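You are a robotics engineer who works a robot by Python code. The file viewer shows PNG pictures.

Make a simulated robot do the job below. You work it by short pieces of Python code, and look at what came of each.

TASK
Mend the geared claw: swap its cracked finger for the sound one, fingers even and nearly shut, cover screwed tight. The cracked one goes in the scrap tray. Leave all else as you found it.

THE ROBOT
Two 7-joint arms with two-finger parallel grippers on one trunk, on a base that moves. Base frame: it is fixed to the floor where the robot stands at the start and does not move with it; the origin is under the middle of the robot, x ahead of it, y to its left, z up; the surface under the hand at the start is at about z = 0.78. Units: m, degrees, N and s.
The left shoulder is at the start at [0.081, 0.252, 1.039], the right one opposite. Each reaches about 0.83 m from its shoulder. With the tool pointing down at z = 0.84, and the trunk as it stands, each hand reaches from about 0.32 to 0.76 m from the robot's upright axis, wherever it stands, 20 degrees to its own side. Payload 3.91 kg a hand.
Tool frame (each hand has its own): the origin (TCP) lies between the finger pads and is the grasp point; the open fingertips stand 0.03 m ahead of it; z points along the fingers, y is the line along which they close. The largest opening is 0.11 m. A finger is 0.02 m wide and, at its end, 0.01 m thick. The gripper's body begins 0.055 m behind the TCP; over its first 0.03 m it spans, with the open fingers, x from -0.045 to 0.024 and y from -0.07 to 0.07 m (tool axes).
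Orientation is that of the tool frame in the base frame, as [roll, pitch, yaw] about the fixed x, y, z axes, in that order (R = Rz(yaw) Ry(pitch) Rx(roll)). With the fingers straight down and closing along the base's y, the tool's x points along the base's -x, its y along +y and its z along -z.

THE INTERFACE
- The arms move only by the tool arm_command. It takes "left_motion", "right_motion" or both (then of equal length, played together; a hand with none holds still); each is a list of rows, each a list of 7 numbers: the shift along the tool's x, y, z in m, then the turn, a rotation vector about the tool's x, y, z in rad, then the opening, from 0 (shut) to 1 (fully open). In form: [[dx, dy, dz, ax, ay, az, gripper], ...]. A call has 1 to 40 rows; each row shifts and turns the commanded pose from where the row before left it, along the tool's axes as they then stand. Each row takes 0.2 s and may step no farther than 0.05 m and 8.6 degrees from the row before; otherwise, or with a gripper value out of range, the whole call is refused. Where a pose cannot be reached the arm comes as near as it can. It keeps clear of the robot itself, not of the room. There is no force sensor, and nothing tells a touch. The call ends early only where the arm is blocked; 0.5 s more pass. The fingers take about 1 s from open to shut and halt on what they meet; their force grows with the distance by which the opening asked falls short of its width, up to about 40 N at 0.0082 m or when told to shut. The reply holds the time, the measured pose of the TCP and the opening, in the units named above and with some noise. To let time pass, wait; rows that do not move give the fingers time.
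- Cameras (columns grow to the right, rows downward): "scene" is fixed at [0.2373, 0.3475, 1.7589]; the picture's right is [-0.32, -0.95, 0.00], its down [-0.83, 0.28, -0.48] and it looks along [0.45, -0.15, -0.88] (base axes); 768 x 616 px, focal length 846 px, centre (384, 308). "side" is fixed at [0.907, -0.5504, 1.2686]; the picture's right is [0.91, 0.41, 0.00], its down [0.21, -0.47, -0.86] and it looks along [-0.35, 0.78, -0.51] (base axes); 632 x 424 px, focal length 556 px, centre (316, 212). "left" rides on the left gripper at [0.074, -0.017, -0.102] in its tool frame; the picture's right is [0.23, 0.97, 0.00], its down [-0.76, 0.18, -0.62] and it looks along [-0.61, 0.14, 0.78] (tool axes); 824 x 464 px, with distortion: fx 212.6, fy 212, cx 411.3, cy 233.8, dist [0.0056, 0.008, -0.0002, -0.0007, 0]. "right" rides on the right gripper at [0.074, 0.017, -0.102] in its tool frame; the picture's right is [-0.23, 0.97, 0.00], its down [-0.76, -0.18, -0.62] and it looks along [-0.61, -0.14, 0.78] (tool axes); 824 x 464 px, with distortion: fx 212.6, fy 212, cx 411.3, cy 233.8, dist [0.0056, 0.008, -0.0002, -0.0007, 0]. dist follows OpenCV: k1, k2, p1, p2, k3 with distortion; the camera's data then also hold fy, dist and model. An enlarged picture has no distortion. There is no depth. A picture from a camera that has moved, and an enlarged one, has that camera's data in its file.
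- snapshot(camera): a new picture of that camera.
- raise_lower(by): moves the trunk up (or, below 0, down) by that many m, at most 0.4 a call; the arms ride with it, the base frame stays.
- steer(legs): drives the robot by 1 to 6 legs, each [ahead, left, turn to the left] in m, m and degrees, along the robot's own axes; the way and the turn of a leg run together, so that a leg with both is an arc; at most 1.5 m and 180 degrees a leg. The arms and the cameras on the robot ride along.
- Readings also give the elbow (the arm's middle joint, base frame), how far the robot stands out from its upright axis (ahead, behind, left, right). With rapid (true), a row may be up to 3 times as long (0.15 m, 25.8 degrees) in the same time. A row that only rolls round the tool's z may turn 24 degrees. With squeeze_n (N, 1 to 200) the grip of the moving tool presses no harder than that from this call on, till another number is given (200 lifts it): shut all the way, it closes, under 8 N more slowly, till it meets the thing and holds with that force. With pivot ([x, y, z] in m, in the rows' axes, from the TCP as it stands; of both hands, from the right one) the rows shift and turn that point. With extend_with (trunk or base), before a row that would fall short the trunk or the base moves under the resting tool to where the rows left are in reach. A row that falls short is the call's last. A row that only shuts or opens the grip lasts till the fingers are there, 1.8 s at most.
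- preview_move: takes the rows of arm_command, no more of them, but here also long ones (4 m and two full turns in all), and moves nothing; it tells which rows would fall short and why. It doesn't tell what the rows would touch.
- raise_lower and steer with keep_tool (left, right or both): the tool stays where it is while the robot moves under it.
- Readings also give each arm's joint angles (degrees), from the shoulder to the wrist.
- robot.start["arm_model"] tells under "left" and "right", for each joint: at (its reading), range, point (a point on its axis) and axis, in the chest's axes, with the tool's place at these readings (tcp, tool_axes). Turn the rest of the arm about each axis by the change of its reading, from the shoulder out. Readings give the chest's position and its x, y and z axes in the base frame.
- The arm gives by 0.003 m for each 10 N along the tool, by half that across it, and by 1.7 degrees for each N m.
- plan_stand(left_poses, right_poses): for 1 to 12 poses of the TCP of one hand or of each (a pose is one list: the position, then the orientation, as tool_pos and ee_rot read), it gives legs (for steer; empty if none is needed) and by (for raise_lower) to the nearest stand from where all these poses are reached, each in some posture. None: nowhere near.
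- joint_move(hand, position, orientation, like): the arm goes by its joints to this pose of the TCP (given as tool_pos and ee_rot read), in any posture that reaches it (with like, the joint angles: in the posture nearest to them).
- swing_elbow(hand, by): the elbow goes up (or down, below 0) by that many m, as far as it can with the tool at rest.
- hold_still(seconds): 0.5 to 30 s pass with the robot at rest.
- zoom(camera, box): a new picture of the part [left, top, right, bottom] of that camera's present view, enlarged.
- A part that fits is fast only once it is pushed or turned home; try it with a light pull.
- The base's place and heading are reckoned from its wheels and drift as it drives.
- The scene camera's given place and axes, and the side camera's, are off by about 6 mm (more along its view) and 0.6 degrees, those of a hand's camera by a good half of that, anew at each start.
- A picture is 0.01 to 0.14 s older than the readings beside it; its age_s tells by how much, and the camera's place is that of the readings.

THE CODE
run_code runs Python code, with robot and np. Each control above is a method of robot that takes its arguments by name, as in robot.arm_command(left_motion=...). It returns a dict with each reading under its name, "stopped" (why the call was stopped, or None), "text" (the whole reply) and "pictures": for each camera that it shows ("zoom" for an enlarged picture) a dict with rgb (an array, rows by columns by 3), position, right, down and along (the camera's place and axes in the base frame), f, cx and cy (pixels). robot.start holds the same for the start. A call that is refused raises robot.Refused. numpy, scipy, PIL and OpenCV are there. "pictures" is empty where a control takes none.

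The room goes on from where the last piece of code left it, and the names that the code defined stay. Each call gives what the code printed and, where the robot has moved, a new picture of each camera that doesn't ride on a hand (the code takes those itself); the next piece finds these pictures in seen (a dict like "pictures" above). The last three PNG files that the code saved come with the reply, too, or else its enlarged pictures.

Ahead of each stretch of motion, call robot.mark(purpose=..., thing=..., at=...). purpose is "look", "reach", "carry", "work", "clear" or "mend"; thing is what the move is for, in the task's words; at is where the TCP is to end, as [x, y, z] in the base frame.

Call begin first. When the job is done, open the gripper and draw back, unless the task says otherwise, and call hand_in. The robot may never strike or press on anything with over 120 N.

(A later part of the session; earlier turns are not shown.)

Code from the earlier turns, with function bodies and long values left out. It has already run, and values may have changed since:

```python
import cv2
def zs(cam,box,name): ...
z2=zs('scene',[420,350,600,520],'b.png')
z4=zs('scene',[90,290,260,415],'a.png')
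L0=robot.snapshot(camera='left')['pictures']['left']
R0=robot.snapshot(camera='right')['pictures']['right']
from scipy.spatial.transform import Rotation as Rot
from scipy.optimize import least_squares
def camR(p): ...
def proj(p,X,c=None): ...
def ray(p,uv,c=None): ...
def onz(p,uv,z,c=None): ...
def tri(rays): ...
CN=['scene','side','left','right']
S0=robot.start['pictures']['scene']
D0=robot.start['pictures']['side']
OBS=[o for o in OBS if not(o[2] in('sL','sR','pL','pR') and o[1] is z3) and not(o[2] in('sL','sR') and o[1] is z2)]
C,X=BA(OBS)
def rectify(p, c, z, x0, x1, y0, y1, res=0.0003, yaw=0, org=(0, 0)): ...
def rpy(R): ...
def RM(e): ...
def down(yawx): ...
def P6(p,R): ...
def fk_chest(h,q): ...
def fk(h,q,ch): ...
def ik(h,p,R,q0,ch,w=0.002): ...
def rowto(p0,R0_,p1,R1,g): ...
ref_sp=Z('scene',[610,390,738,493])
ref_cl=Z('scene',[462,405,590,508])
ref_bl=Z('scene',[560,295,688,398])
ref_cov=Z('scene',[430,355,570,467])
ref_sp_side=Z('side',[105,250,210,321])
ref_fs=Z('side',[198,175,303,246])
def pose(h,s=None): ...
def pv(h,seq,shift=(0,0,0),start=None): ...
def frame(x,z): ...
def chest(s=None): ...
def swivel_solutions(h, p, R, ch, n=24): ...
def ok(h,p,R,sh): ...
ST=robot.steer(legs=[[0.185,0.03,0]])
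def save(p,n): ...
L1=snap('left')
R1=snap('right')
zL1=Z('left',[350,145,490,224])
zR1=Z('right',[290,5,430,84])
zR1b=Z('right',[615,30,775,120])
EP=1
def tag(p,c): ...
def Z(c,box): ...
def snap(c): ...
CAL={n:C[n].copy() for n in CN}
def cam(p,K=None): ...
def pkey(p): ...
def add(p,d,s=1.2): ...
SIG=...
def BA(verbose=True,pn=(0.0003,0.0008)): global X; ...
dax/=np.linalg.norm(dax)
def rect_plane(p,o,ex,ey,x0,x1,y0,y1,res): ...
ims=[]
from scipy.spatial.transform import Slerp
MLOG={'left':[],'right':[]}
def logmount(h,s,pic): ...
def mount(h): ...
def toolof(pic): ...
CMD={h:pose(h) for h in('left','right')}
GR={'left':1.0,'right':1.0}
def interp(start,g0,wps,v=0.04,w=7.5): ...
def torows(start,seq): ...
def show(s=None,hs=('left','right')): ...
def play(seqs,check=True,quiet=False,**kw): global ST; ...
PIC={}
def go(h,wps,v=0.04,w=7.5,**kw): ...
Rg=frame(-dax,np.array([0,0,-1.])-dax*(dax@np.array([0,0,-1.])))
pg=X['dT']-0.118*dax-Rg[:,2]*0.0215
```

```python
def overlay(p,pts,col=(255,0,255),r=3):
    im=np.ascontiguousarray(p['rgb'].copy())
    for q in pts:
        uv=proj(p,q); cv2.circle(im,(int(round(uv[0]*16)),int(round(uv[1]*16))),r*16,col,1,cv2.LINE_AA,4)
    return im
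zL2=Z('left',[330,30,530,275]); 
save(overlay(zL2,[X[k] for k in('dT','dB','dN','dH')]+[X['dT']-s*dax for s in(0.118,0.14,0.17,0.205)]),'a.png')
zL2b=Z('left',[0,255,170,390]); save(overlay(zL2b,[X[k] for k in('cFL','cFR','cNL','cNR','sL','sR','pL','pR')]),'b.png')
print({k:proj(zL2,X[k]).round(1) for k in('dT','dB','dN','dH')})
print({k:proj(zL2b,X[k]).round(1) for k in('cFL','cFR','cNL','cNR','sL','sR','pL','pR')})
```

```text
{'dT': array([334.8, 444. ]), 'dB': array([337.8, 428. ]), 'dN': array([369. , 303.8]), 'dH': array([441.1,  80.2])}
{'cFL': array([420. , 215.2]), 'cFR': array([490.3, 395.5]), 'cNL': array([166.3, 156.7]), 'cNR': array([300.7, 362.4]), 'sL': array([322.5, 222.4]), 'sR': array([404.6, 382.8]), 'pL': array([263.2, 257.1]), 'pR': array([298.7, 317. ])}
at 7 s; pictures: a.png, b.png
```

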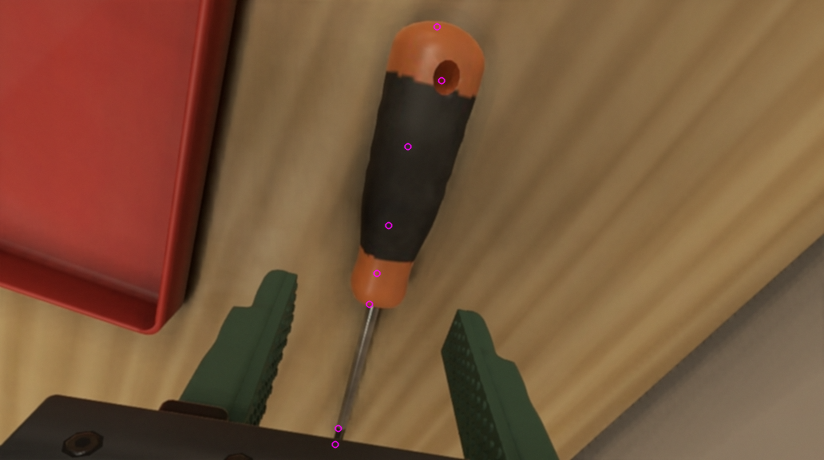

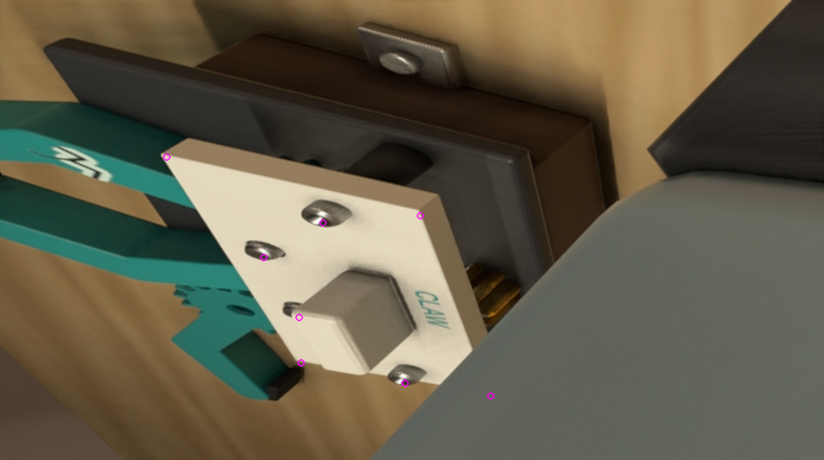

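```python
add(zL2,dict(dH=(447,76),dB=(341,426)),1.5)
add(zL2b,dict(cNL=(162,153),cFL=(422,210),sL=(320,219),sR=(402,381),pL=(261,254)),2.0)
BA()
dax=X['dT']-X['dN']; dax/=np.linalg.norm(dax)
Rg=frame(-dax,np.array([0,0,-1.])-dax*(dax@np.array([0,0,-1.])))
pg=X['dT']-0.118*dax-Rg[:,2]*0.0215; print(pg,rpy(Rg))
CMD['left']=toolof(PIC['left'])
go('left',[(pg-Rg[:,2]*0.02,Rg,0.48,0.025),(pg,Rg,0.45,0.012)])
print(toolof(PIC['left'])[0])
play({'left':[(pg,Rg,0.0)]*2})
save(Z('left',[300,30,540,275]),'a.png'); save(Z('side',[420,100,520,190]),'b.png')
```

```text
rms 0.5313852938463186
scene [ 0.0007 -0.0012  0.003   0.0018  0.0013  0.0022]
side [-0.0006  0.0046  0.0033 -0.0057 -0.0048 -0.0005]
left [ 0.0001  0.0013  0.0011 -0.0025  0.0042  0.0008]
right [ 0.0012  0.0005 -0.0015  0.0031 -0.007  -0.0021]
D0 [ 0.0026 -0.0009  0.0038]
bL[ 0.5979 -0.0539  0.7831]  bR[ 0.6077 -0.1458  0.7828]  cFL[0.5803 0.1655 0.8289]  cFR[0.5943 0.0344 0.8289]  cNL[0.5224 0.1597 0.8285]  cNR[0.5368 0.0283 0.8285]  dB[0.799  0.3598 0.7854]  dH[0.7407 0.5246 0.8095]  dN[0.7687 0.4399 0.7906]  dT[0.8053 0.3451 0.7827]  hL[ 0.6008 -0.082   0.7939]  hR[ 0.6046 -0.1179  0.7939]  pL[0.5393 0.1151 0.8305]  pR[0.5435 0.0753 0.8306]  sL[0.5593 0.1533 0.8325]  sR[0.5715 0.0417 0.8325]  sp[ 0.4714 -0.0594  0.7897]  tFL[0.6609 0.5401 0.8068]  tFR[0.6893 0.3766 0.8082]  tNR[0.5657 0.3558 0.8064]
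res side tFR [331. 236.] [-3.2885 -0.9713]
res left tNR [370. 198.] [0.5306 2.3286]
[0.7635 0.4533 0.8132] [180.      -4.4251 111.1395]
left [0.7649 0.4555 0.8116] [-180.0, -4.6, 110.9] w 0.05 q [-51.4, 139.5, 40.1, 69.1, 113.1, -58.3, -50.8] err [ 1.4  2.2 -1.6] [ 0.16  0.06 -0.24]
t 8.8 stopped None chest [0.2293, 0.0324, 1.1427]
[0.7644 0.4553 0.8124]
left [0.7649 0.4554 0.8116] [-180.0, -4.6, 110.9] w 0.0263 q [-51.4, 139.5, 40.1, 69.1, 113.1, -58.3, -50.8] err [ 1.4  2.1 -1.6] [ 0.16  0.06 -0.24]
t 9.6 stopped None chest [0.2293, 0.0324, 1.1427]
at 10 s; pictures: scene, side, a.png, b.png
```

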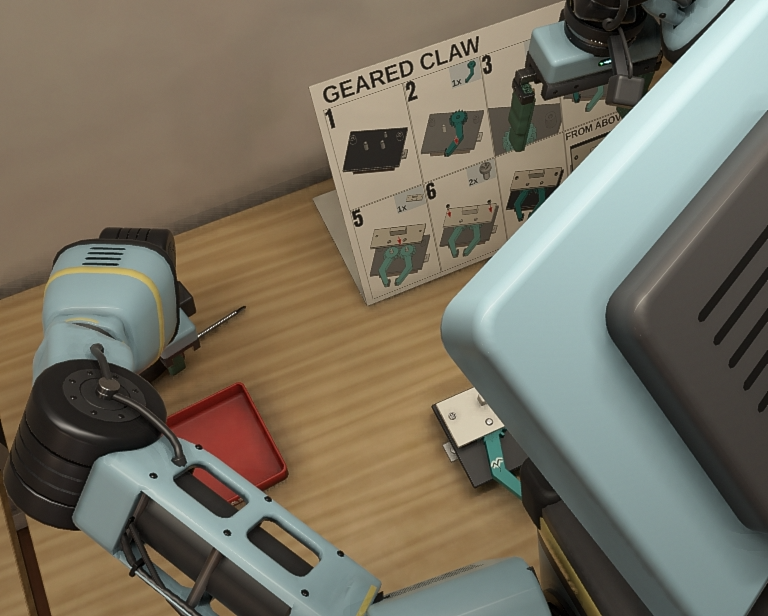

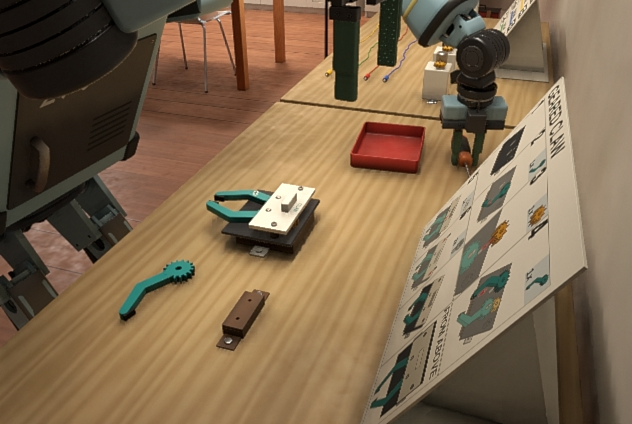

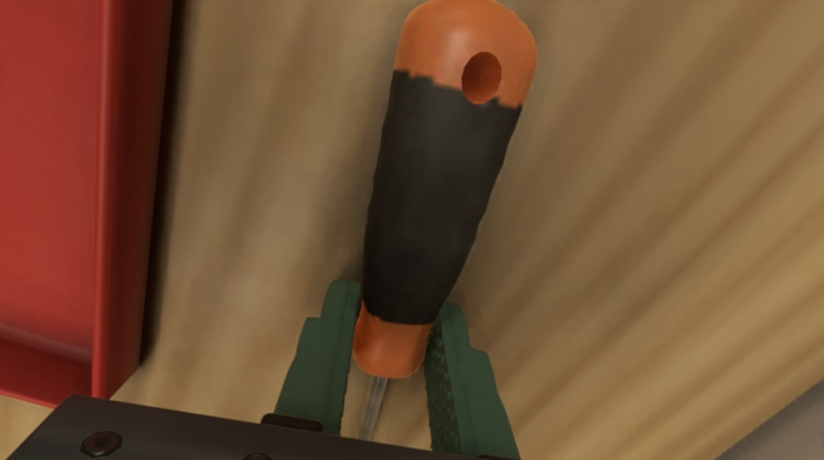

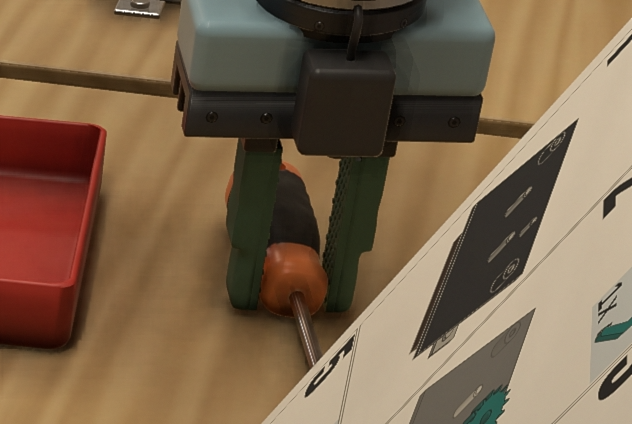

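```python
PICK=(CMD['left'][0].copy(),CMD['left'][1].copy()); PICKpic=Z('left',[300,30,540,275])
hd=np.radians(-55); zho=np.array([np.cos(hd),np.sin(hd),0]); Rho=frame([0,0,1],zho)
pho=np.array([0.645,0.15,0.97]); axho=pho+zho*0.021
Rmid=Slerp([0,1],Rot.from_matrix([Rg,Rho]))(0.35).as_matrix()
sl=interp(CMD['left'],0,[(pg+[0,0,0.04],Rg,0,0.025),(np.array([0.735,0.38,0.95]),Rmid,0),(pho,Rho,0)])
Rr=down(35); prr=axho+[0,0,0.05+0.085]
CMD['right']=toolof(R1)
n=len(sl)
# right: yaw from 180 down to 35
p0,R0_=CMD['right']
sr=interp(CMD['right'],1.0,[(p0*0.5+prr*0.5+[0,-0.03,0.005],down(107),0.8),(prr,Rr,0.55)])
print(len(sl),len(sr))
robot.mark(purpose='carry',thing='screwdriver',at=pho.tolist())
play({'left':sl,'right':sr})
save(PIC['left'],'a.png');save(PIC['right'],'b.png')
```

```text
26 21
left [0.6464 0.1482 0.9675] [-135.2, -89.6, -99.7] w 0.0263 q [-45.3, 133.5, 30.7, 127.6, -73.4, -49.7, -26.6] err [ 1.4 -1.8 -2.5] [ 0.39 -0.07  0.1 ]
right [0.6582 0.1324 1.1054] [-179.9, 0.2, 34.9] w 0.0608 q [139.1, -6.1, -92.3, 68.2, -67.3, 94.1, 39.9] err [ 1.2 -0.4  0.4] [-0.03  0.22 -0.1 ]
t 15.3 stopped None chest [0.2298, 0.031, 1.1469]
at 15 s; pictures: scene, side, a.png, b.png
```

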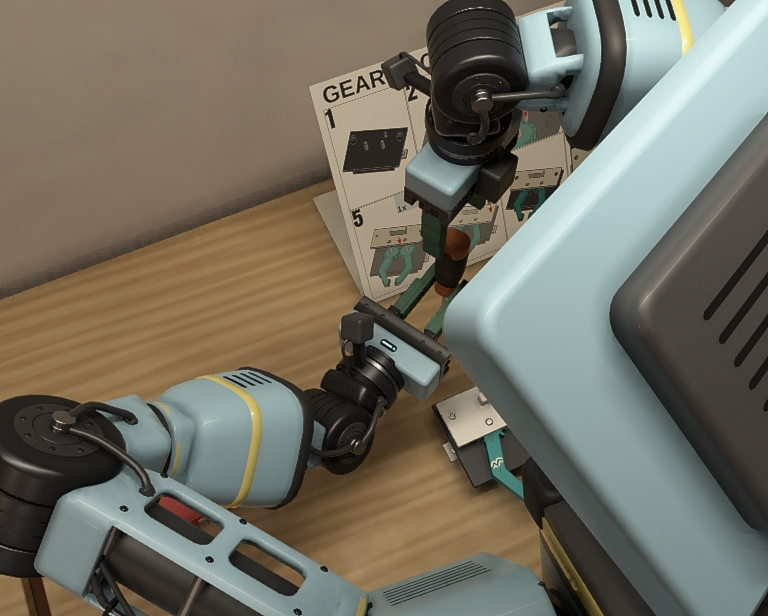

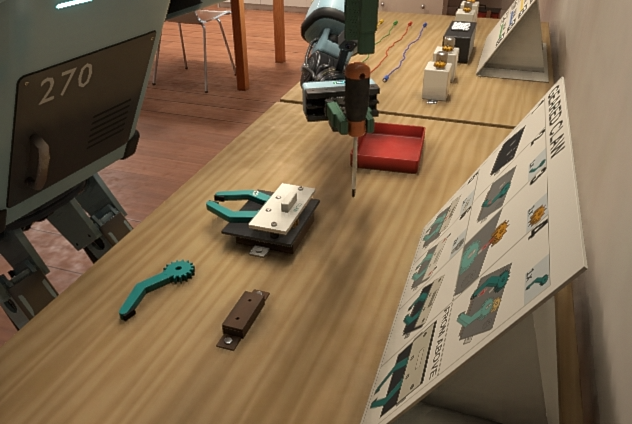

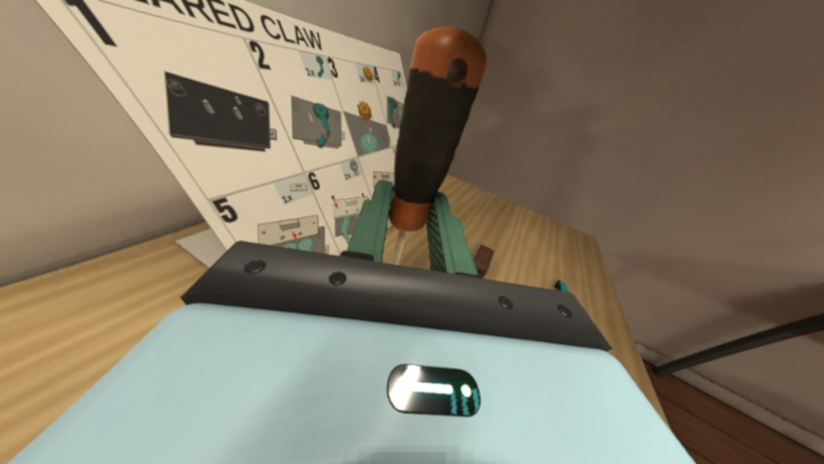

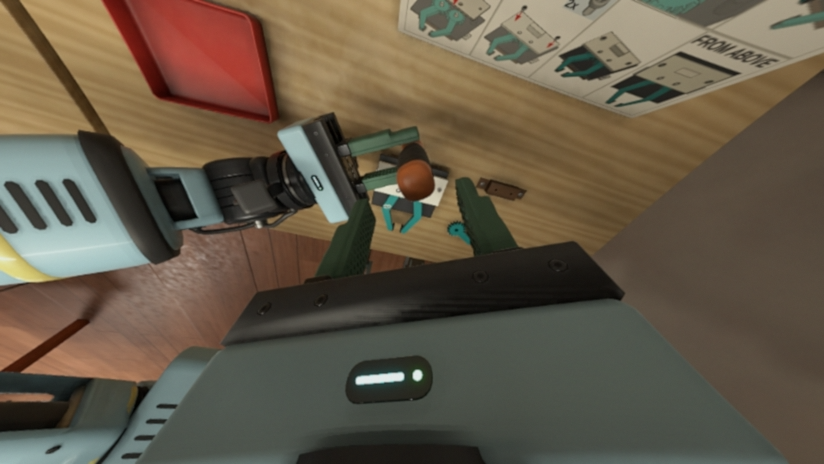

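```python
h_s=Z('side',[290,40,420,205]); h_r=Z('right',[345,105,485,215]); h_l=Z('left',[300,20,540,275])
pl,Rl=toolof(PIC['left']); 
axp=lambda s: pl+Rl@np.array([s-0.1195,0,0.0205])
pts=[axp(s) for s in(0,0.016,0.102,0.118,0.17,0.205)]
save(overlay(h_s,pts),'a.png');save(overlay(h_r,pts),'b.png');save(overlay(h_l,pts),'c.png')
for p in(h_s,h_r,h_l): print(proj(p,np.array(pts)).round(1).tolist())
```

```text
[[313.0, 403.9], [313.8, 379.9], [318.5, 242.3], [319.4, 214.9], [322.6, 121.6], [324.8, 54.9]]
[[396.0, 94.5], [396.0, 105.2], [395.4, 180.9], [395.3, 199.7], [394.7, 277.5], [394.2, 351.0]]
[[345.6, 513.7], [350.1, 496.8], [384.3, 369.6], [393.4, 335.7], [434.0, 184.4], [477.4, 22.7]]
at 15 s; pictures: a.png, b.png, c.png
```

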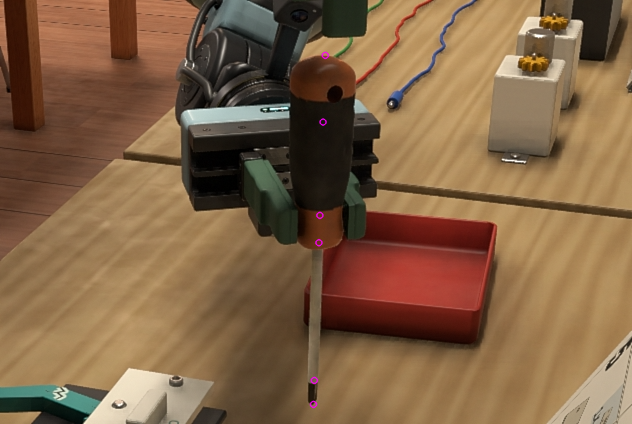

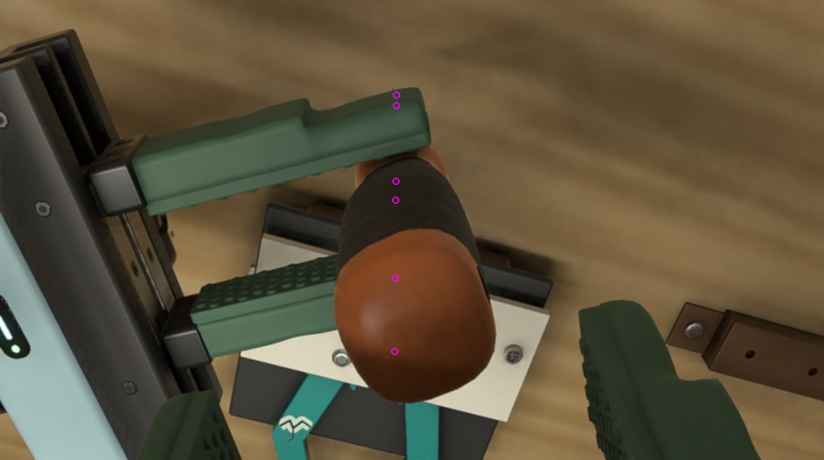

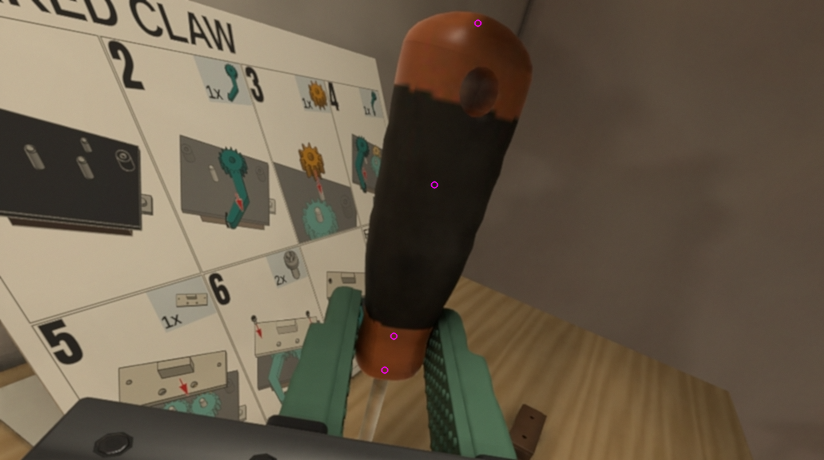

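```python
tgt=pl+Rl@np.array([0.168-0.1195,0,0.0222])
Rr=frame(-Rl[:,1] if Rl[:,1]@down(35)[:,0]<0 else Rl[:,1],-Rl[:,0]); print(tgt,rpy(Rr))
CMD['right']=toolof(PIC['right'])
robot.mark(purpose='reach',thing='screwdriver',at=tgt.tolist())
go('right',[(tgt+[0,0,0.06],Rr,0.52,0.025),(tgt,Rr,0.48,0.02)])
pr,Rr_=toolof(PIC['right']); print(pr,Rl.T@(pr-pl),np.degrees(Rot.from_matrix(Rr_@Rr.T).as_rotvec()))
save(Z('side',[290,40,420,205]),'a.png');save(Z('left',[260,0,600,275]),'b.png');save(Z('right',[300,90,540,290]),'c.png')
```

```text
[0.6592 0.1303 1.0165] [-179.7052   -0.3023   35.0867]
right [0.6572 0.1325 1.0179] [180.0, -0.5, 34.8] w 0.0534 q [134.6, -4.7, -98.9, 75.6, -70.9, 84.4, 43.3] err [-2.   2.2  1.4] [-0.13 -0.33 -0.29]
t 16.7 stopped None chest [0.2314, 0.0316, 1.141]
[0.6579 0.1309 1.0177] [0.0497 0.0007 0.0209] [-0.1474 -0.2356 -0.1547]
at 17 s; pictures: scene, side, a.png, b.png, c.png
```

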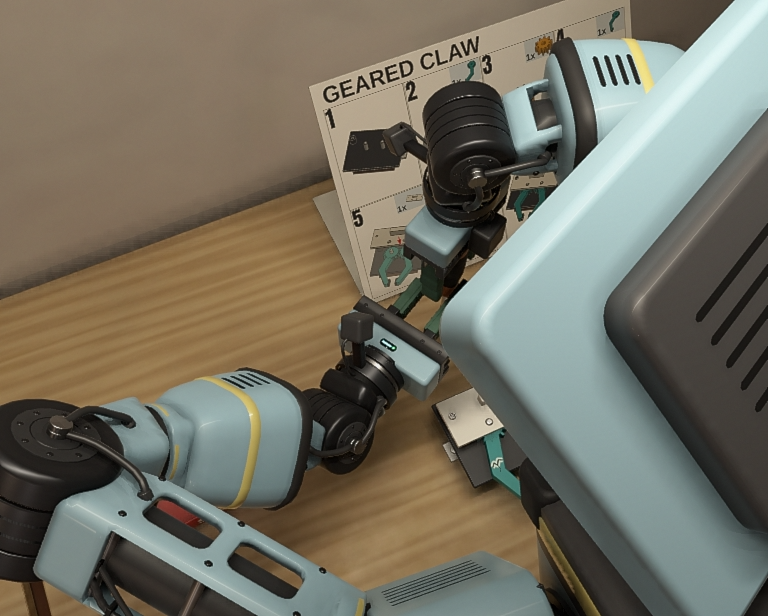

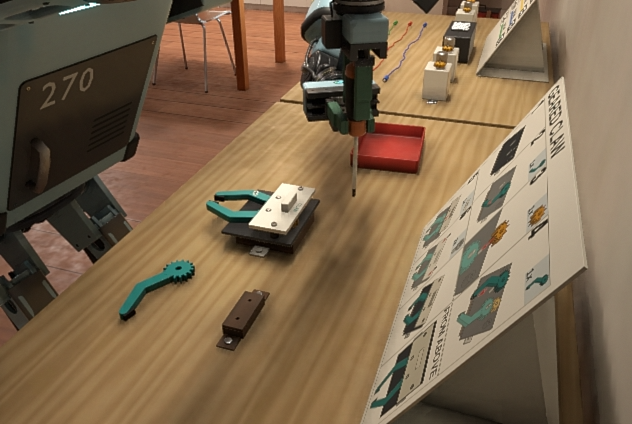

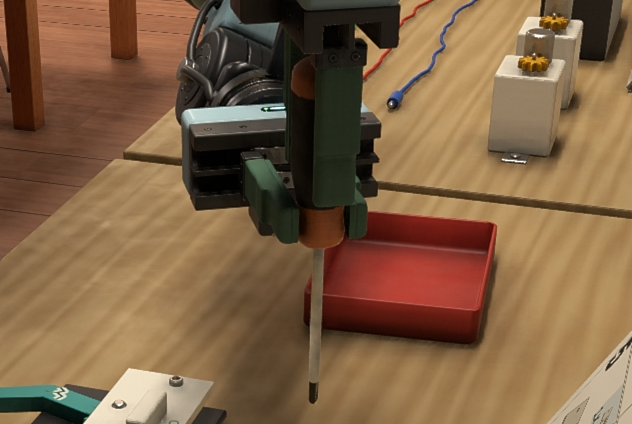

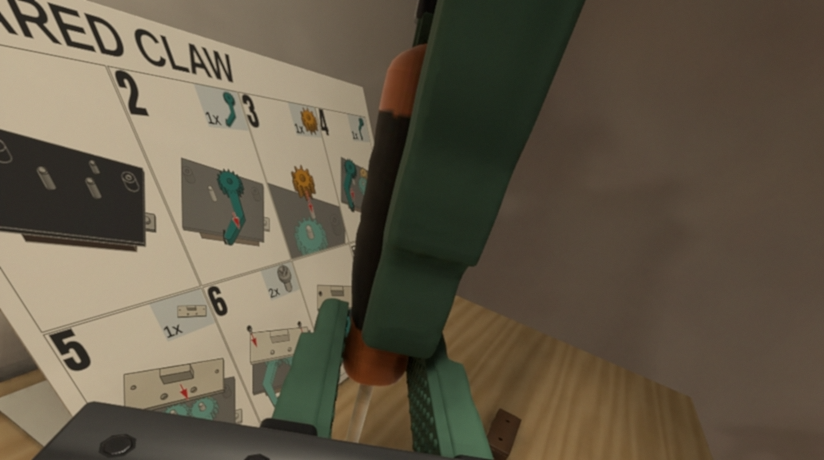

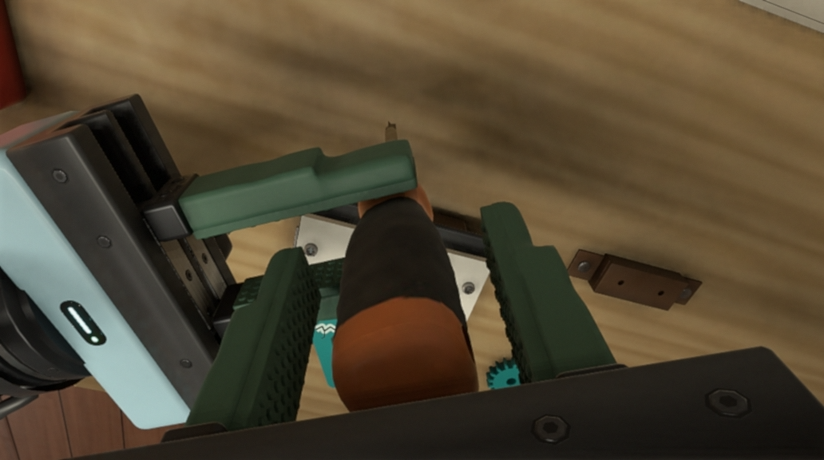

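```python
play({'right':[CMD['right']+(0.0,)]*2})
HO={'left':toolof(snap('left')),'right':toolof(PIC['right'])}
robot.mark(purpose='clear',thing='screwdriver',at=[0.57,0.31,0.98])
pL,RL=CMD['left']
seq=[(pL,RL,0.55)]+interp(CMD['left'],0.55,[(pL-RL[:,2]*0.07,RL,0.55,0.03),(np.array([0.57,0.31,0.98]),frame([0,0,1],[np.cos(np.radians(-65)),np.sin(np.radians(-65)),0]),0.55)])
play({'left':seq})
PIC['right']=snap('right'); show()
save(Z('side',[290,40,420,205]),'a.png');save(PIC['left'],'b.png');save(Z('right',[340,110,480,230]),'c.png')
```

```text
right [0.6578 0.1312 1.0183] [180.0, -0.5, 34.8] w 0.0289 q [134.5, -4.7, -98.9, 75.4, -70.9, 84.5, 43.1] err [-1.4  0.9  1.8] [-0.13 -0.33 -0.29]
t 17.7 stopped None chest [0.2312, 0.0316, 1.1411]
left [0.5702 0.3095 0.9765] [-128.4, -89.6, -116.7] w 0.0603 q [-9.1, 116.2, -14.3, 124.4, -125.2, -56.8, 12.2] err [ 0.2 -0.5 -3.5] [ 0.36 -0.18 -0.1 ]
t 20.2 stopped None chest [0.23, 0.0315, 1.1458]
left [0.5702 0.3095 0.9765] [-128.4, -89.6, -116.7] w 0.0603 q [-9.1, 116.2, -14.3, 124.4, -125.2, -56.8, 12.2] err [ 0.2 -0.5 -3.5] [ 0.36 -0.18 -0.1 ]
right [0.658  0.1314 1.0182] [-179.7, -0.3, 34.8] w 0.0289 q [133.6, -4.7, -99.2, 75.3, -71.0, 84.0, 42.9] err [-1.2  1.1  1.7] [ 0.    0.   -0.29]
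t 20.2 stopped None chest [0.23, 0.0315, 1.1458]
at 20 s; pictures: scene, side, a.png, b.png, c.png
```

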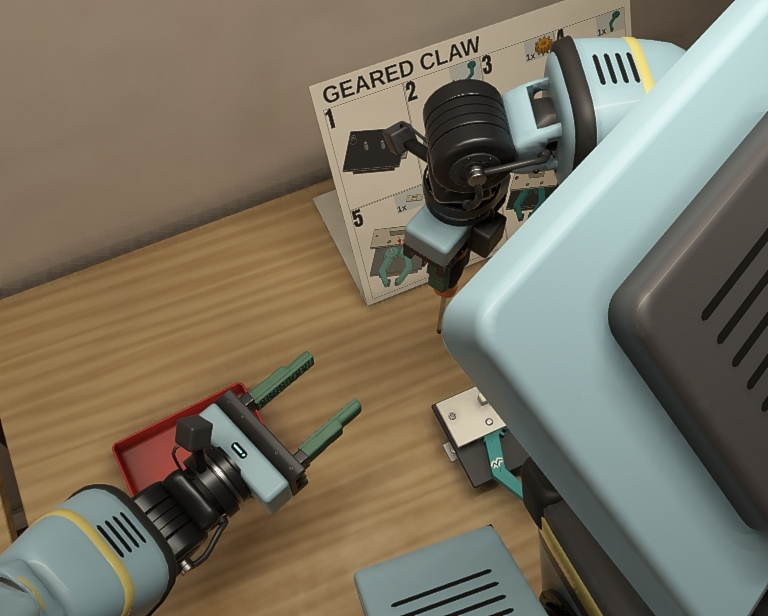

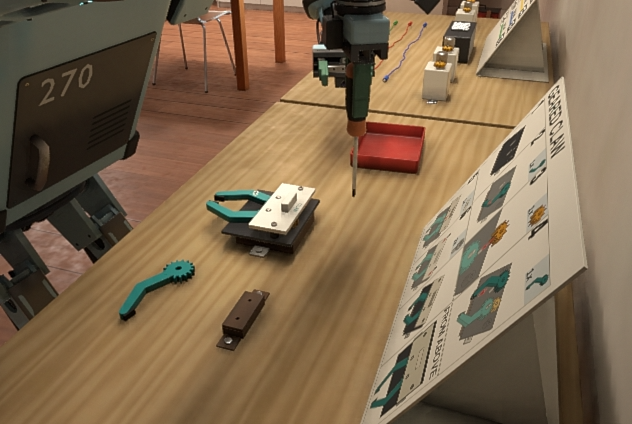

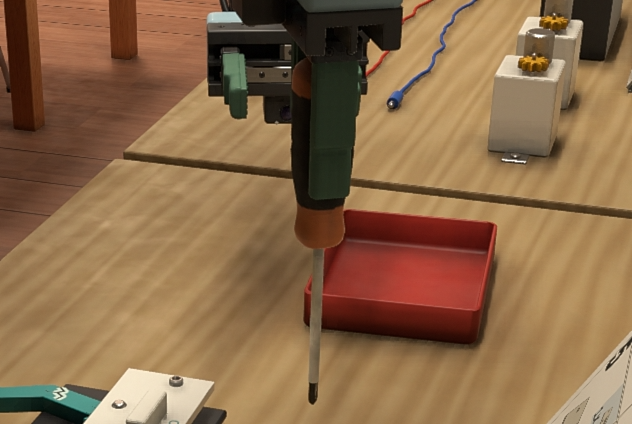

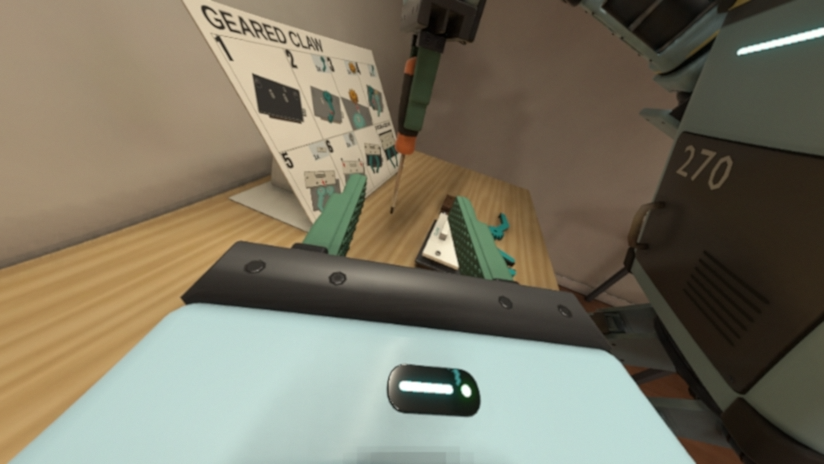

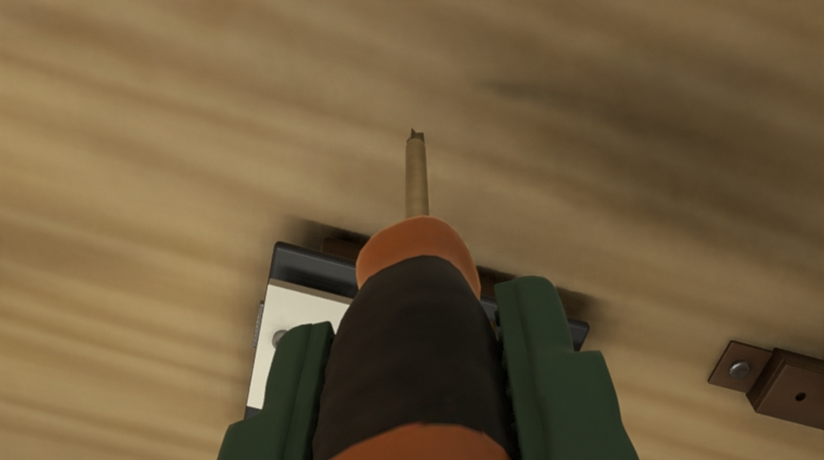

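```python
pr,Rr=toolof(PIC['right']); TIP=np.array([0,0,0.169])
def zat(c,P,half=None,asp=None):
    base=PIC[c] if c in PIC else (S0 if c=='scene' else D0)
    if c in PIC: base=snap(c)
    u,v=proj(base,P); H,W=base['rgb'].shape[:2]
    half=half or W/12; hv=half*H/W
    return Z(c,[max(0,u-half),max(0,v-hv),min(W,u+half),min(H,v+hv)])
def crop(p,P,half=50,k=4,marks=()):
    """crop round the projection of P, magnified k times, with pixel grid labels"""
    u,v=proj(p,P) if len(P)==3 else P; u0,v0=int(round(u))-half,int(round(v))-half
    M=np.array([[1/k,0,u0],[0,1/k,v0]],float)
    im=cv2.warpAffine(p['rgb'],M,(2*half*k,2*half*k),flags=cv2.INTER_CUBIC|cv2.WARP_INVERSE_MAP)
    for q in marks:
        a=(proj(p,q)-[u0,v0])*k; cv2.drawMarker(im,(int(round(a[0])),int(round(a[1]))),(255,0,255),cv2.MARKER_CROSS,7,1)
    st=10 if half<=60 else 20
    for x in range((u0//st+1)*st,u0+2*half,st):
        cv2.line(im,((x-u0)*k,0),((x-u0)*k,6),(0,255,0),1)
        if x%(2*st)==0: cv2.putText(im,str(x),((x-u0)*k-12,18),0,0.38,(0,255,0),1)
    for y in range((v0//st+1)*st,v0+2*half,st):
        cv2.line(im,(0,(y-v0)*k),(6,(y-v0)*k),(0,255,0),1)
        if y%(2*st)==0: cv2.putText(im,str(y),(8,(y-v0)*k+4),0,0.38,(0,255,0),1)
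    return im
tp=pr+Rr@TIP; tb=pr+Rr@(TIP-[0,0,0.016])
T1={c:zat(c,tp) for c in CN}
ims=[crop(T1[c],(tp+tb)/2,50,4,[tp,tb]) for c in CN]
save(np.vstack([np.hstack(ims[:2]),np.hstack(ims[2:])]),'a.png')
for c in CN: print(c,T1[c]['f'],proj(T1[c],tp),proj(T1[c],tb))
```

```text
scene 5060.9 [385.3558 307.6956] [390.7707 270.9683]
side 3323.3 [317.6014 213.4531] [319.4514 157.8601]
left 1267.5 [410.6547 227.9917] [420.4727 180.2806]
right 1272.7 [412.271  228.9395] [411.837  252.8704]
at 20 s; pictures: a.png
```

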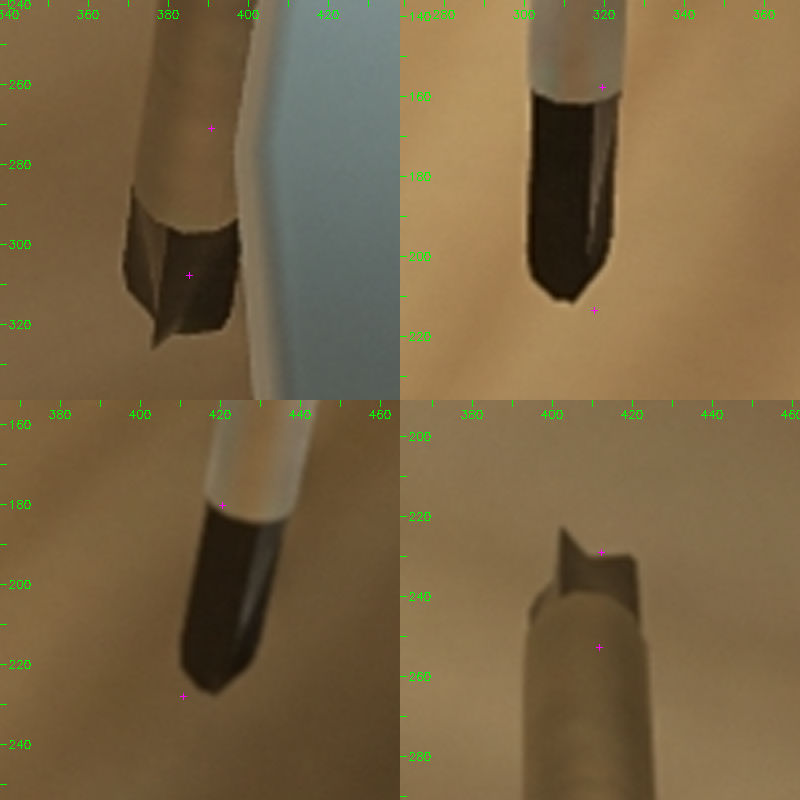

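```python
add(T1['scene'],dict(tB1=(384.8,283.5)),1.2);add(T1['side'],dict(tB1=(313.3,156.3),tT1=(310.5,210.5)),1.2)
add(T1['left'],dict(tB1=(427.5,179),tT1=(418.3,226.5)),1.2);add(T1['right'],dict(tB1=(408,253)),1.2)
T2r=zat('right',X['hL']); T2l=zat('left',X['sL']); T2s=zat('side',X['sL']); T2c=zat('scene',X['sL']); T2s2=zat('side',X['sR']); T2s3=zat('side',X['hL'])
ims=[crop(T2r,X['hL'],50,4,[X['hL']]),crop(T2r,X['bL'],50,4,[X['bL']]),crop(T2l,X['sL'],50,4,[X['sL']]),crop(T2s,X['sL'],50,4,[X['sL']]),crop(T2c,X['sL'],50,4,[X['sL']]),crop(T2s2,X['sR'],50,4,[X['sR']])]
save(np.vstack([np.hstack(ims[:3]),np.hstack(ims[3:])]),'a.png')
save(overlay(T2l,[X[k] for k in('cFL','cFR','cNL','cNR','sL','sR','pL','pR')]),'b.png')
ims=[crop(h_r,X[k],50,4,[X[k]]) for k in('sR','pL','cFR','cNR','hL','hR')]
save(np.vstack([np.hstack(ims[:3]),np.hstack(ims[3:])]),'c.png')
```

```text
at 20 s; pictures: a.png, b.png, c.png
```

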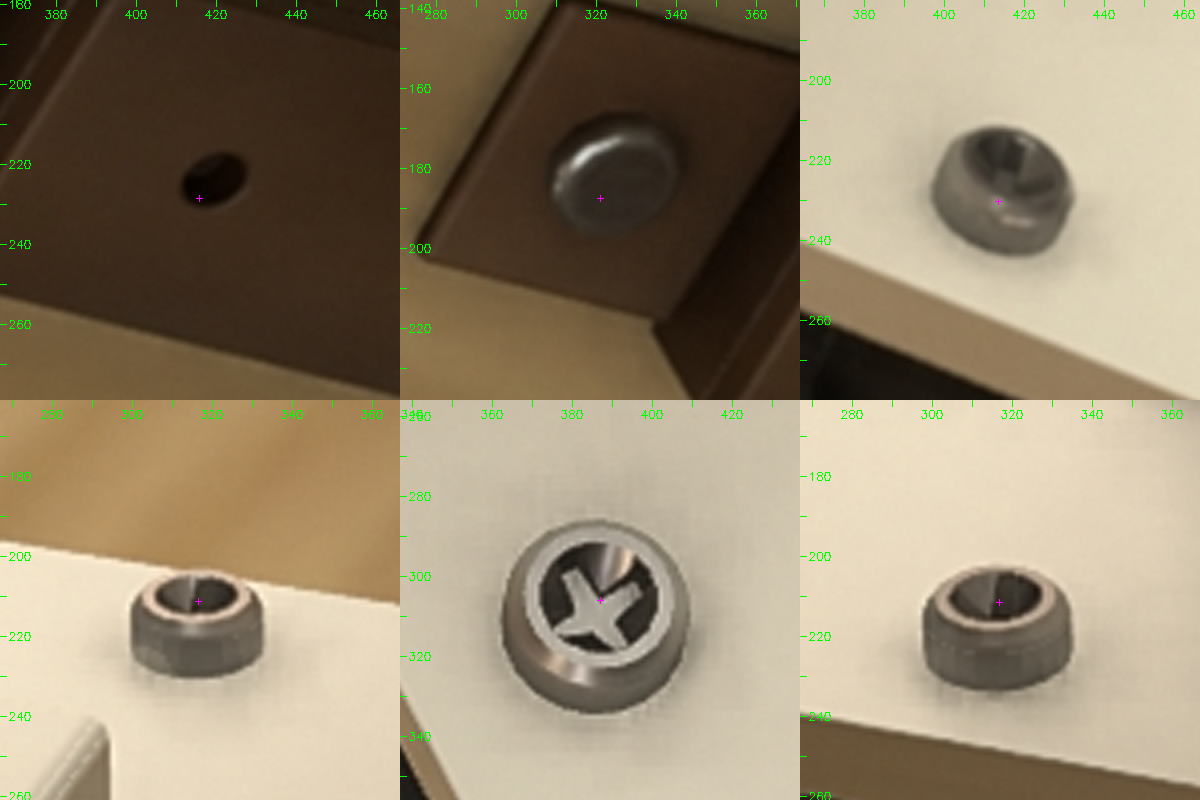

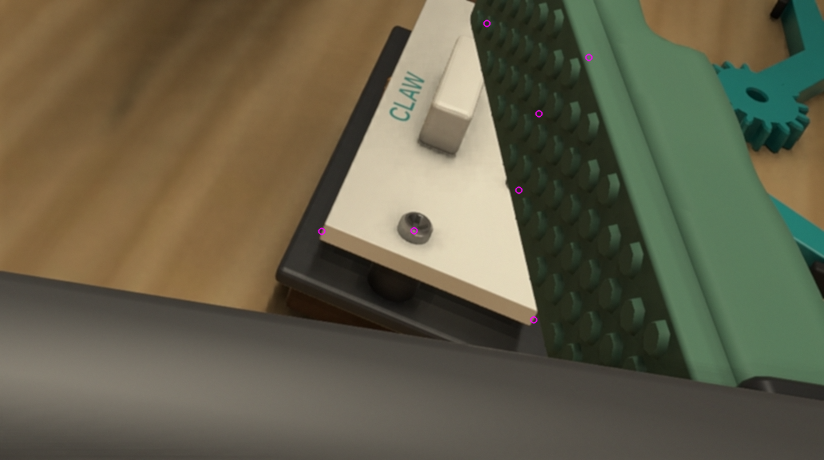

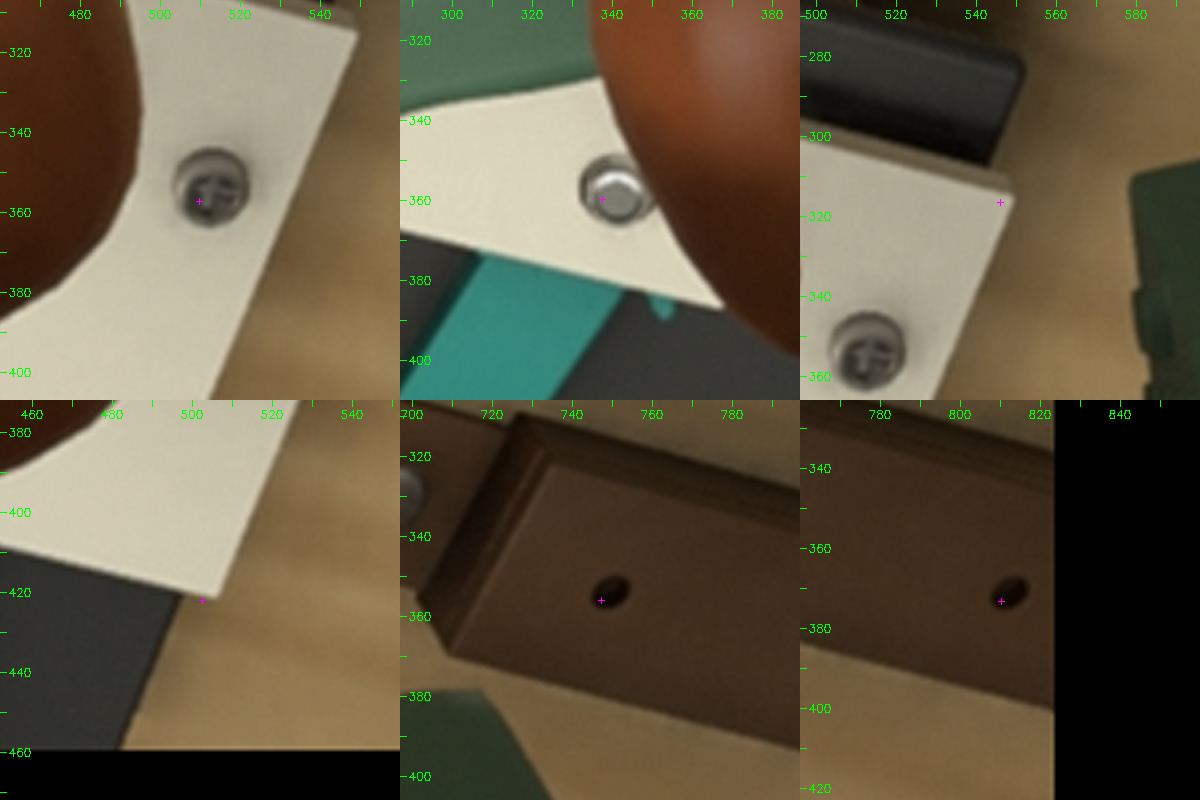

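```python
add(T2l,dict(sL=(416.5,221),cFL=(323,225),cNL=(537,312),sp=(757,95)),1.2)
add(T2s,dict(sL=(315.7,209.7)),0.7);add(T2c,dict(sL=(386.6,304.8)),0.7);add(T2s2,dict(sR=(316,209.3)),0.7)
add(T2r,dict(hL=(419.5,223.7),bL=(325.3,183)),1.0)
add(h_r,dict(sR=(513.7,355.5),pL=(341.5,359),cFR=(549.5,316),cNR=(506.5,421.5),hL=(749.7,353.7),hR=(812.5,371)),0.8)
BA(pn=(0.0005,0.0015))
def toolc(pic):
    """tool pose with the picture's fitted pose error"""
    p,R=toolof(pic); k=pkey(pic)
    if k in CAL:
        e=CAL[k]; Q=Rot.from_rotvec(e[3:]).as_matrix(); c=np.array(pic['position']); p=c+e[:3]+Q@(p-c); R=Q@R
    return p,R
pr,Rr=toolc(T1['right']); print('tipB',Rr.T@(X['tB1']-pr),'tipT',Rr.T@(X['tT1']-pr))
for k,v in CAL.items():
    if isinstance(k,tuple): print(k[0],np.array(k[1:]),(v[:3]*1000).round(1),np.degrees(v[3:]).round(2))
for h in MLOG:
    print(h,[ (m[0]*1000).round(1).tolist() for m in MLOG[h]])
```

```text
rms 0.5494492789176267
scene [ 0.0019 -0.0019  0.0009  0.0023  0.0005  0.0038]
side [-0.0015  0.0036  0.0003 -0.0066 -0.0034 -0.0005]
left [ 0.0004  0.002   0.0012 -0.0033  0.0021  0.0009]
right [ 0.0002  0.0013 -0.0026  0.0018 -0.0072 -0.0002]
D0 [ 0.0024 -0.0013  0.0037]
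bL[ 0.5978 -0.0549  0.7836]  bR[ 0.6075 -0.147   0.7832]  cFL[0.5806 0.1649 0.8293]  cFR[0.5943 0.0334 0.8295]  cNL[0.5225 0.159  0.8291]  cNR[0.5367 0.0273 0.8291]  dB[0.8    0.3593 0.7861]  dH[0.7417 0.5242 0.8102]  dN[0.7698 0.4396 0.7913]  dT[0.8063 0.3445 0.7834]  hL[ 0.6007 -0.083   0.7943]  hR[ 0.6045 -0.119   0.7943]  pL[0.5394 0.1143 0.8311]  pR[0.5436 0.0745 0.8312]  sL[0.5595 0.1526 0.8334]  sR[0.5714 0.0409 0.8334]  sp[ 0.4711 -0.0603  0.7902]  tB1[0.6581 0.1339 0.8637]  tFL[0.662  0.54   0.8073]  tFR[0.69   0.3761 0.809 ]  tNR[0.5664 0.3552 0.807 ]  tT1[0.6579 0.1338 0.848 ]
res side tFR [331. 236.] [-3.429  -1.1029]
res left tNR [370. 198.] [0.5408 2.4229]
tipB [-0.0005 -0.0017  0.1532] tipT [-0.0008 -0.0016  0.1689]
left [0.3772 0.378  1.11  ] [-0.1 -0.3  0. ] [ 0.02  0.03 -0.05]
left [0.5581 0.4094 1.2103] [ 0.1  0.1 -0. ] [ 0.01 -0.03  0.03]
right [ 0.4672 -0.0368  1.1163] [ 0.1  0.3 -0.5] [-0.01  0.03  0.02]
right [ 0.6514 -0.0045  1.216 ] [-0.2 -0.2  0.2] [-0.05  0.04 -0.02]
left [0.7233 0.5052 0.9725] [0.2 0.1 0. ] [ 0.02 -0.03  0.02]
left [0.5428 0.4089 1.051 ] [-0.  -0.  -0.1] [0.02 0.01 0.05]
right [0.7295 0.1582 1.1188] [-0.2 -0.1  0.1] [-0.03  0.03  0.01]
right [0.7295 0.1593 1.2058] [0.1 0.2 0.2] [-0.02 -0.01 -0.04]
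left [[72.6, -16.2, -102.6], [74.6, -17.3, -102.3], [73.1, -16.9, -100.6], [73.3, -17.7, -103.0], [73.3, -17.7, -103.0], [74.1, -17.7, -102.7], [74.0, -17.4, -102.0]]
right [[73.7, 16.3, -102.5], [73.0, 15.8, -102.6], [73.5, 18.6, -100.7], [73.2, 19.1, -101.5], [73.1, 17.8, -101.4]]
at 20 s; pictures: none, as the robot has not moved
```

```python
TIP=np.array([-0.0007,-0.0016,0.169]); FIN=8.6
def tp_pose(P,psi): R=down(psi); return np.array(P)-R@TIP,R
def tipnow(pic=None):
    p,R=toolof(pic or PIC['right']); return p+R@TIP,np.degrees(np.arctan2(R[1,0],R[0,0])),R
CMD['right']=toolof(PIC['right'])
psi=-2.6
p1,R1_=tp_pose(X['sL']+[0.015,0,0.02],psi); p2,R2_=tp_pose(X['sL']+[0,0,0.006],psi)
robot.mark(purpose='reach',thing='left cover screw',at=p2.tolist())
go('right',[(p1,R1_,0,0.03),(p2,R2_,0,0.012)])
print(tipnow()[:2],tipnow()[2][:,2])
for sgn,n in((-1,16),(1,6)):
    print(robot.preview_move(right_motion=[[0,0,0,0,0,sgn*np.radians(20),0]]*n)['text'][:330])
def views(P,cs=('side','right','scene','left'),half=60,k=4,name='a.png',marks=None):
    out={c:zat(c,P) for c in cs}
    ims=[crop(out[c],P,half,k,marks if marks is not None else [P]) for c in cs]
    if len(ims)==4: im=np.vstack([np.hstack(ims[:2]),np.hstack(ims[2:])])
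    else: im=np.hstack(ims)
    save(im,name); return out
V=views(X['sL']+[0,0,0.004],marks=[X['sL'],tipnow()[0]])
```

```text
right [0.5568 0.1516 1.0097] [179.7, 0.1, -2.5] w 0.0289 q [139.5, -6.9, -100.6, 91.8, -67.1, 77.2, 96.6] err [-3.4  0.6  1.3] [-0.3   0.11  0.1 ]
t 22.1 stopped None chest [0.2299, 0.0314, 1.1458]
(array([0.558 , 0.1521, 0.8412]), np.float64(-2.530756292664435)) [-0.0021 -0.0051 -1.    ]
right hand would fall short: row 14, 15, 16 (row 14: joint 7 at its end (1 is at the shoulder); short by 0.001 m and 6.0 degrees; another posture of the arm reaches the last pose; with extend_with the robot looks for a place from which the rows are in reach)
right hand would fall short: row 5, 6 (row 5: the arm would meet the robot's body; short by 0.0 m and 16.0 degrees; another posture of the arm reaches the last pose; with extend_with the robot looks for a place from which the rows are in reach)
at 22 s; pictures: scene, side, a.png
```

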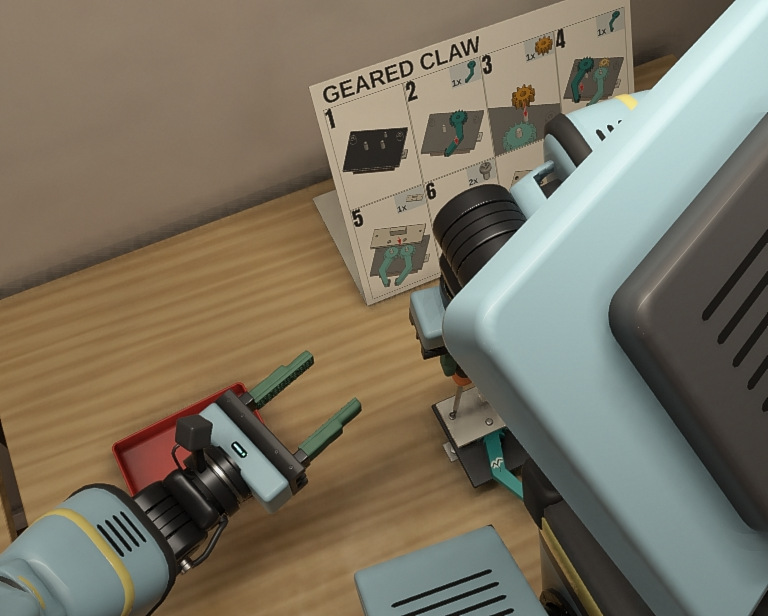

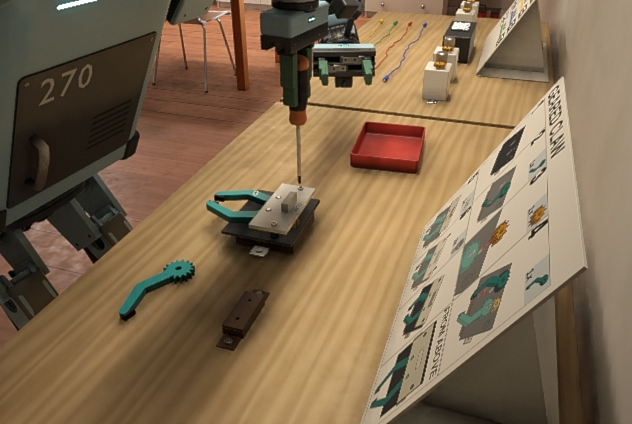

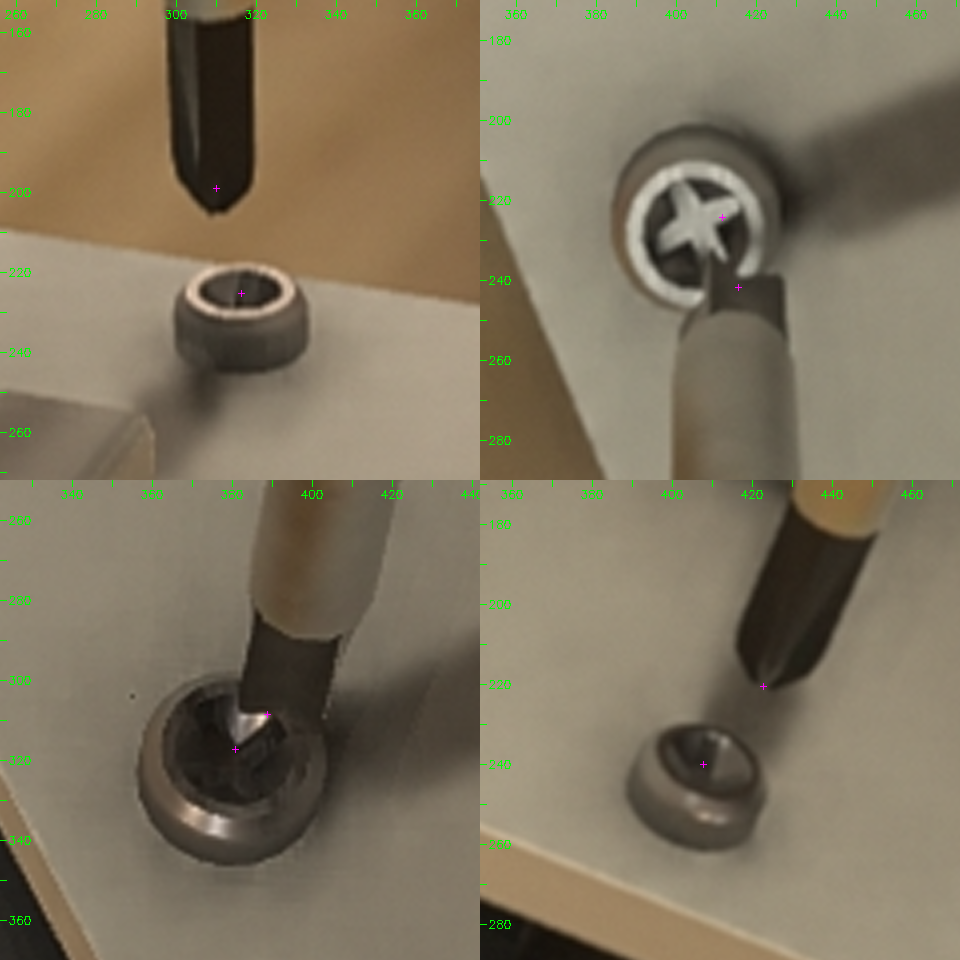

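```python
def rel(V,ref,refpx,tippx,usekin=True):
    rays=[]
    for c in V:
        if c not in refpx: continue
        d=proj(V[c],ref)-np.array(refpx[c])
        if c in tippx: rays.append(ray(V[c],np.array(tippx[c])+d))
        elif c=='right' and usekin: rays.append(ray(V[c],proj(V[c],tipnow(V[c])[0])+d))
    P,res=tri(rays); print('tip-ref mm',((P-ref)*1000).round(2),'res',np.round(np.array(res)*1000,2)); return P
Pt=rel(V,X['sL'],dict(side=(316,224.7),left=(409.3,238.5),right=(404.5,228.3)),dict(side=(309.7,205.2),left=(424.5,221)))
print((Pt-tipnow()[0])*1000)
```

```text
tip-ref mm [-1.45 -1.69  6.35] res [0.47 0.29 0.31]
[ 0.0963 -1.2406 -1.4831]
at 22 s; pictures: none, as the robot has not moved
```

```python
def shift(h,ds,g=None,**kw):
    p,R=CMD[h]; g=GR[h] if g is None else g
    return play({h:[(p+np.array(d)*1e-3,R,g) for d in ds]},**kw)
robot.mark(purpose='work',thing='left cover screw',at=(CMD['right'][0]+[0.0015,0.0017,-0.0095]).tolist())
shift('right',[(1.45,1.6,-2),(1.45,1.6,-4.5),(1.45,1.6,-6.5),(1.45,1.6,-8.2),(1.45,1.6,-9.6)])
print(tipnow()[:2])
V=views(X['sL']+[0,0,0.004],marks=[X['sL'],tipnow()[0]])
```

```text
right [0.5607 0.1532 1.0016] [179.7, 0.2, -2.5] w 0.0289 q [138.6, -7.3, -101.2, 91.2, -67.7, 76.7, 96.3] err [-0.9  0.6  2.8] [-0.29  0.21  0.1 ]
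t 23.4 stopped None chest [0.2297, 0.0314, 1.1458]
(array([0.5598, 0.1535, 0.8324]), np.float64(-2.4796980456142172))
at 23 s; pictures: scene, side, a.png
```

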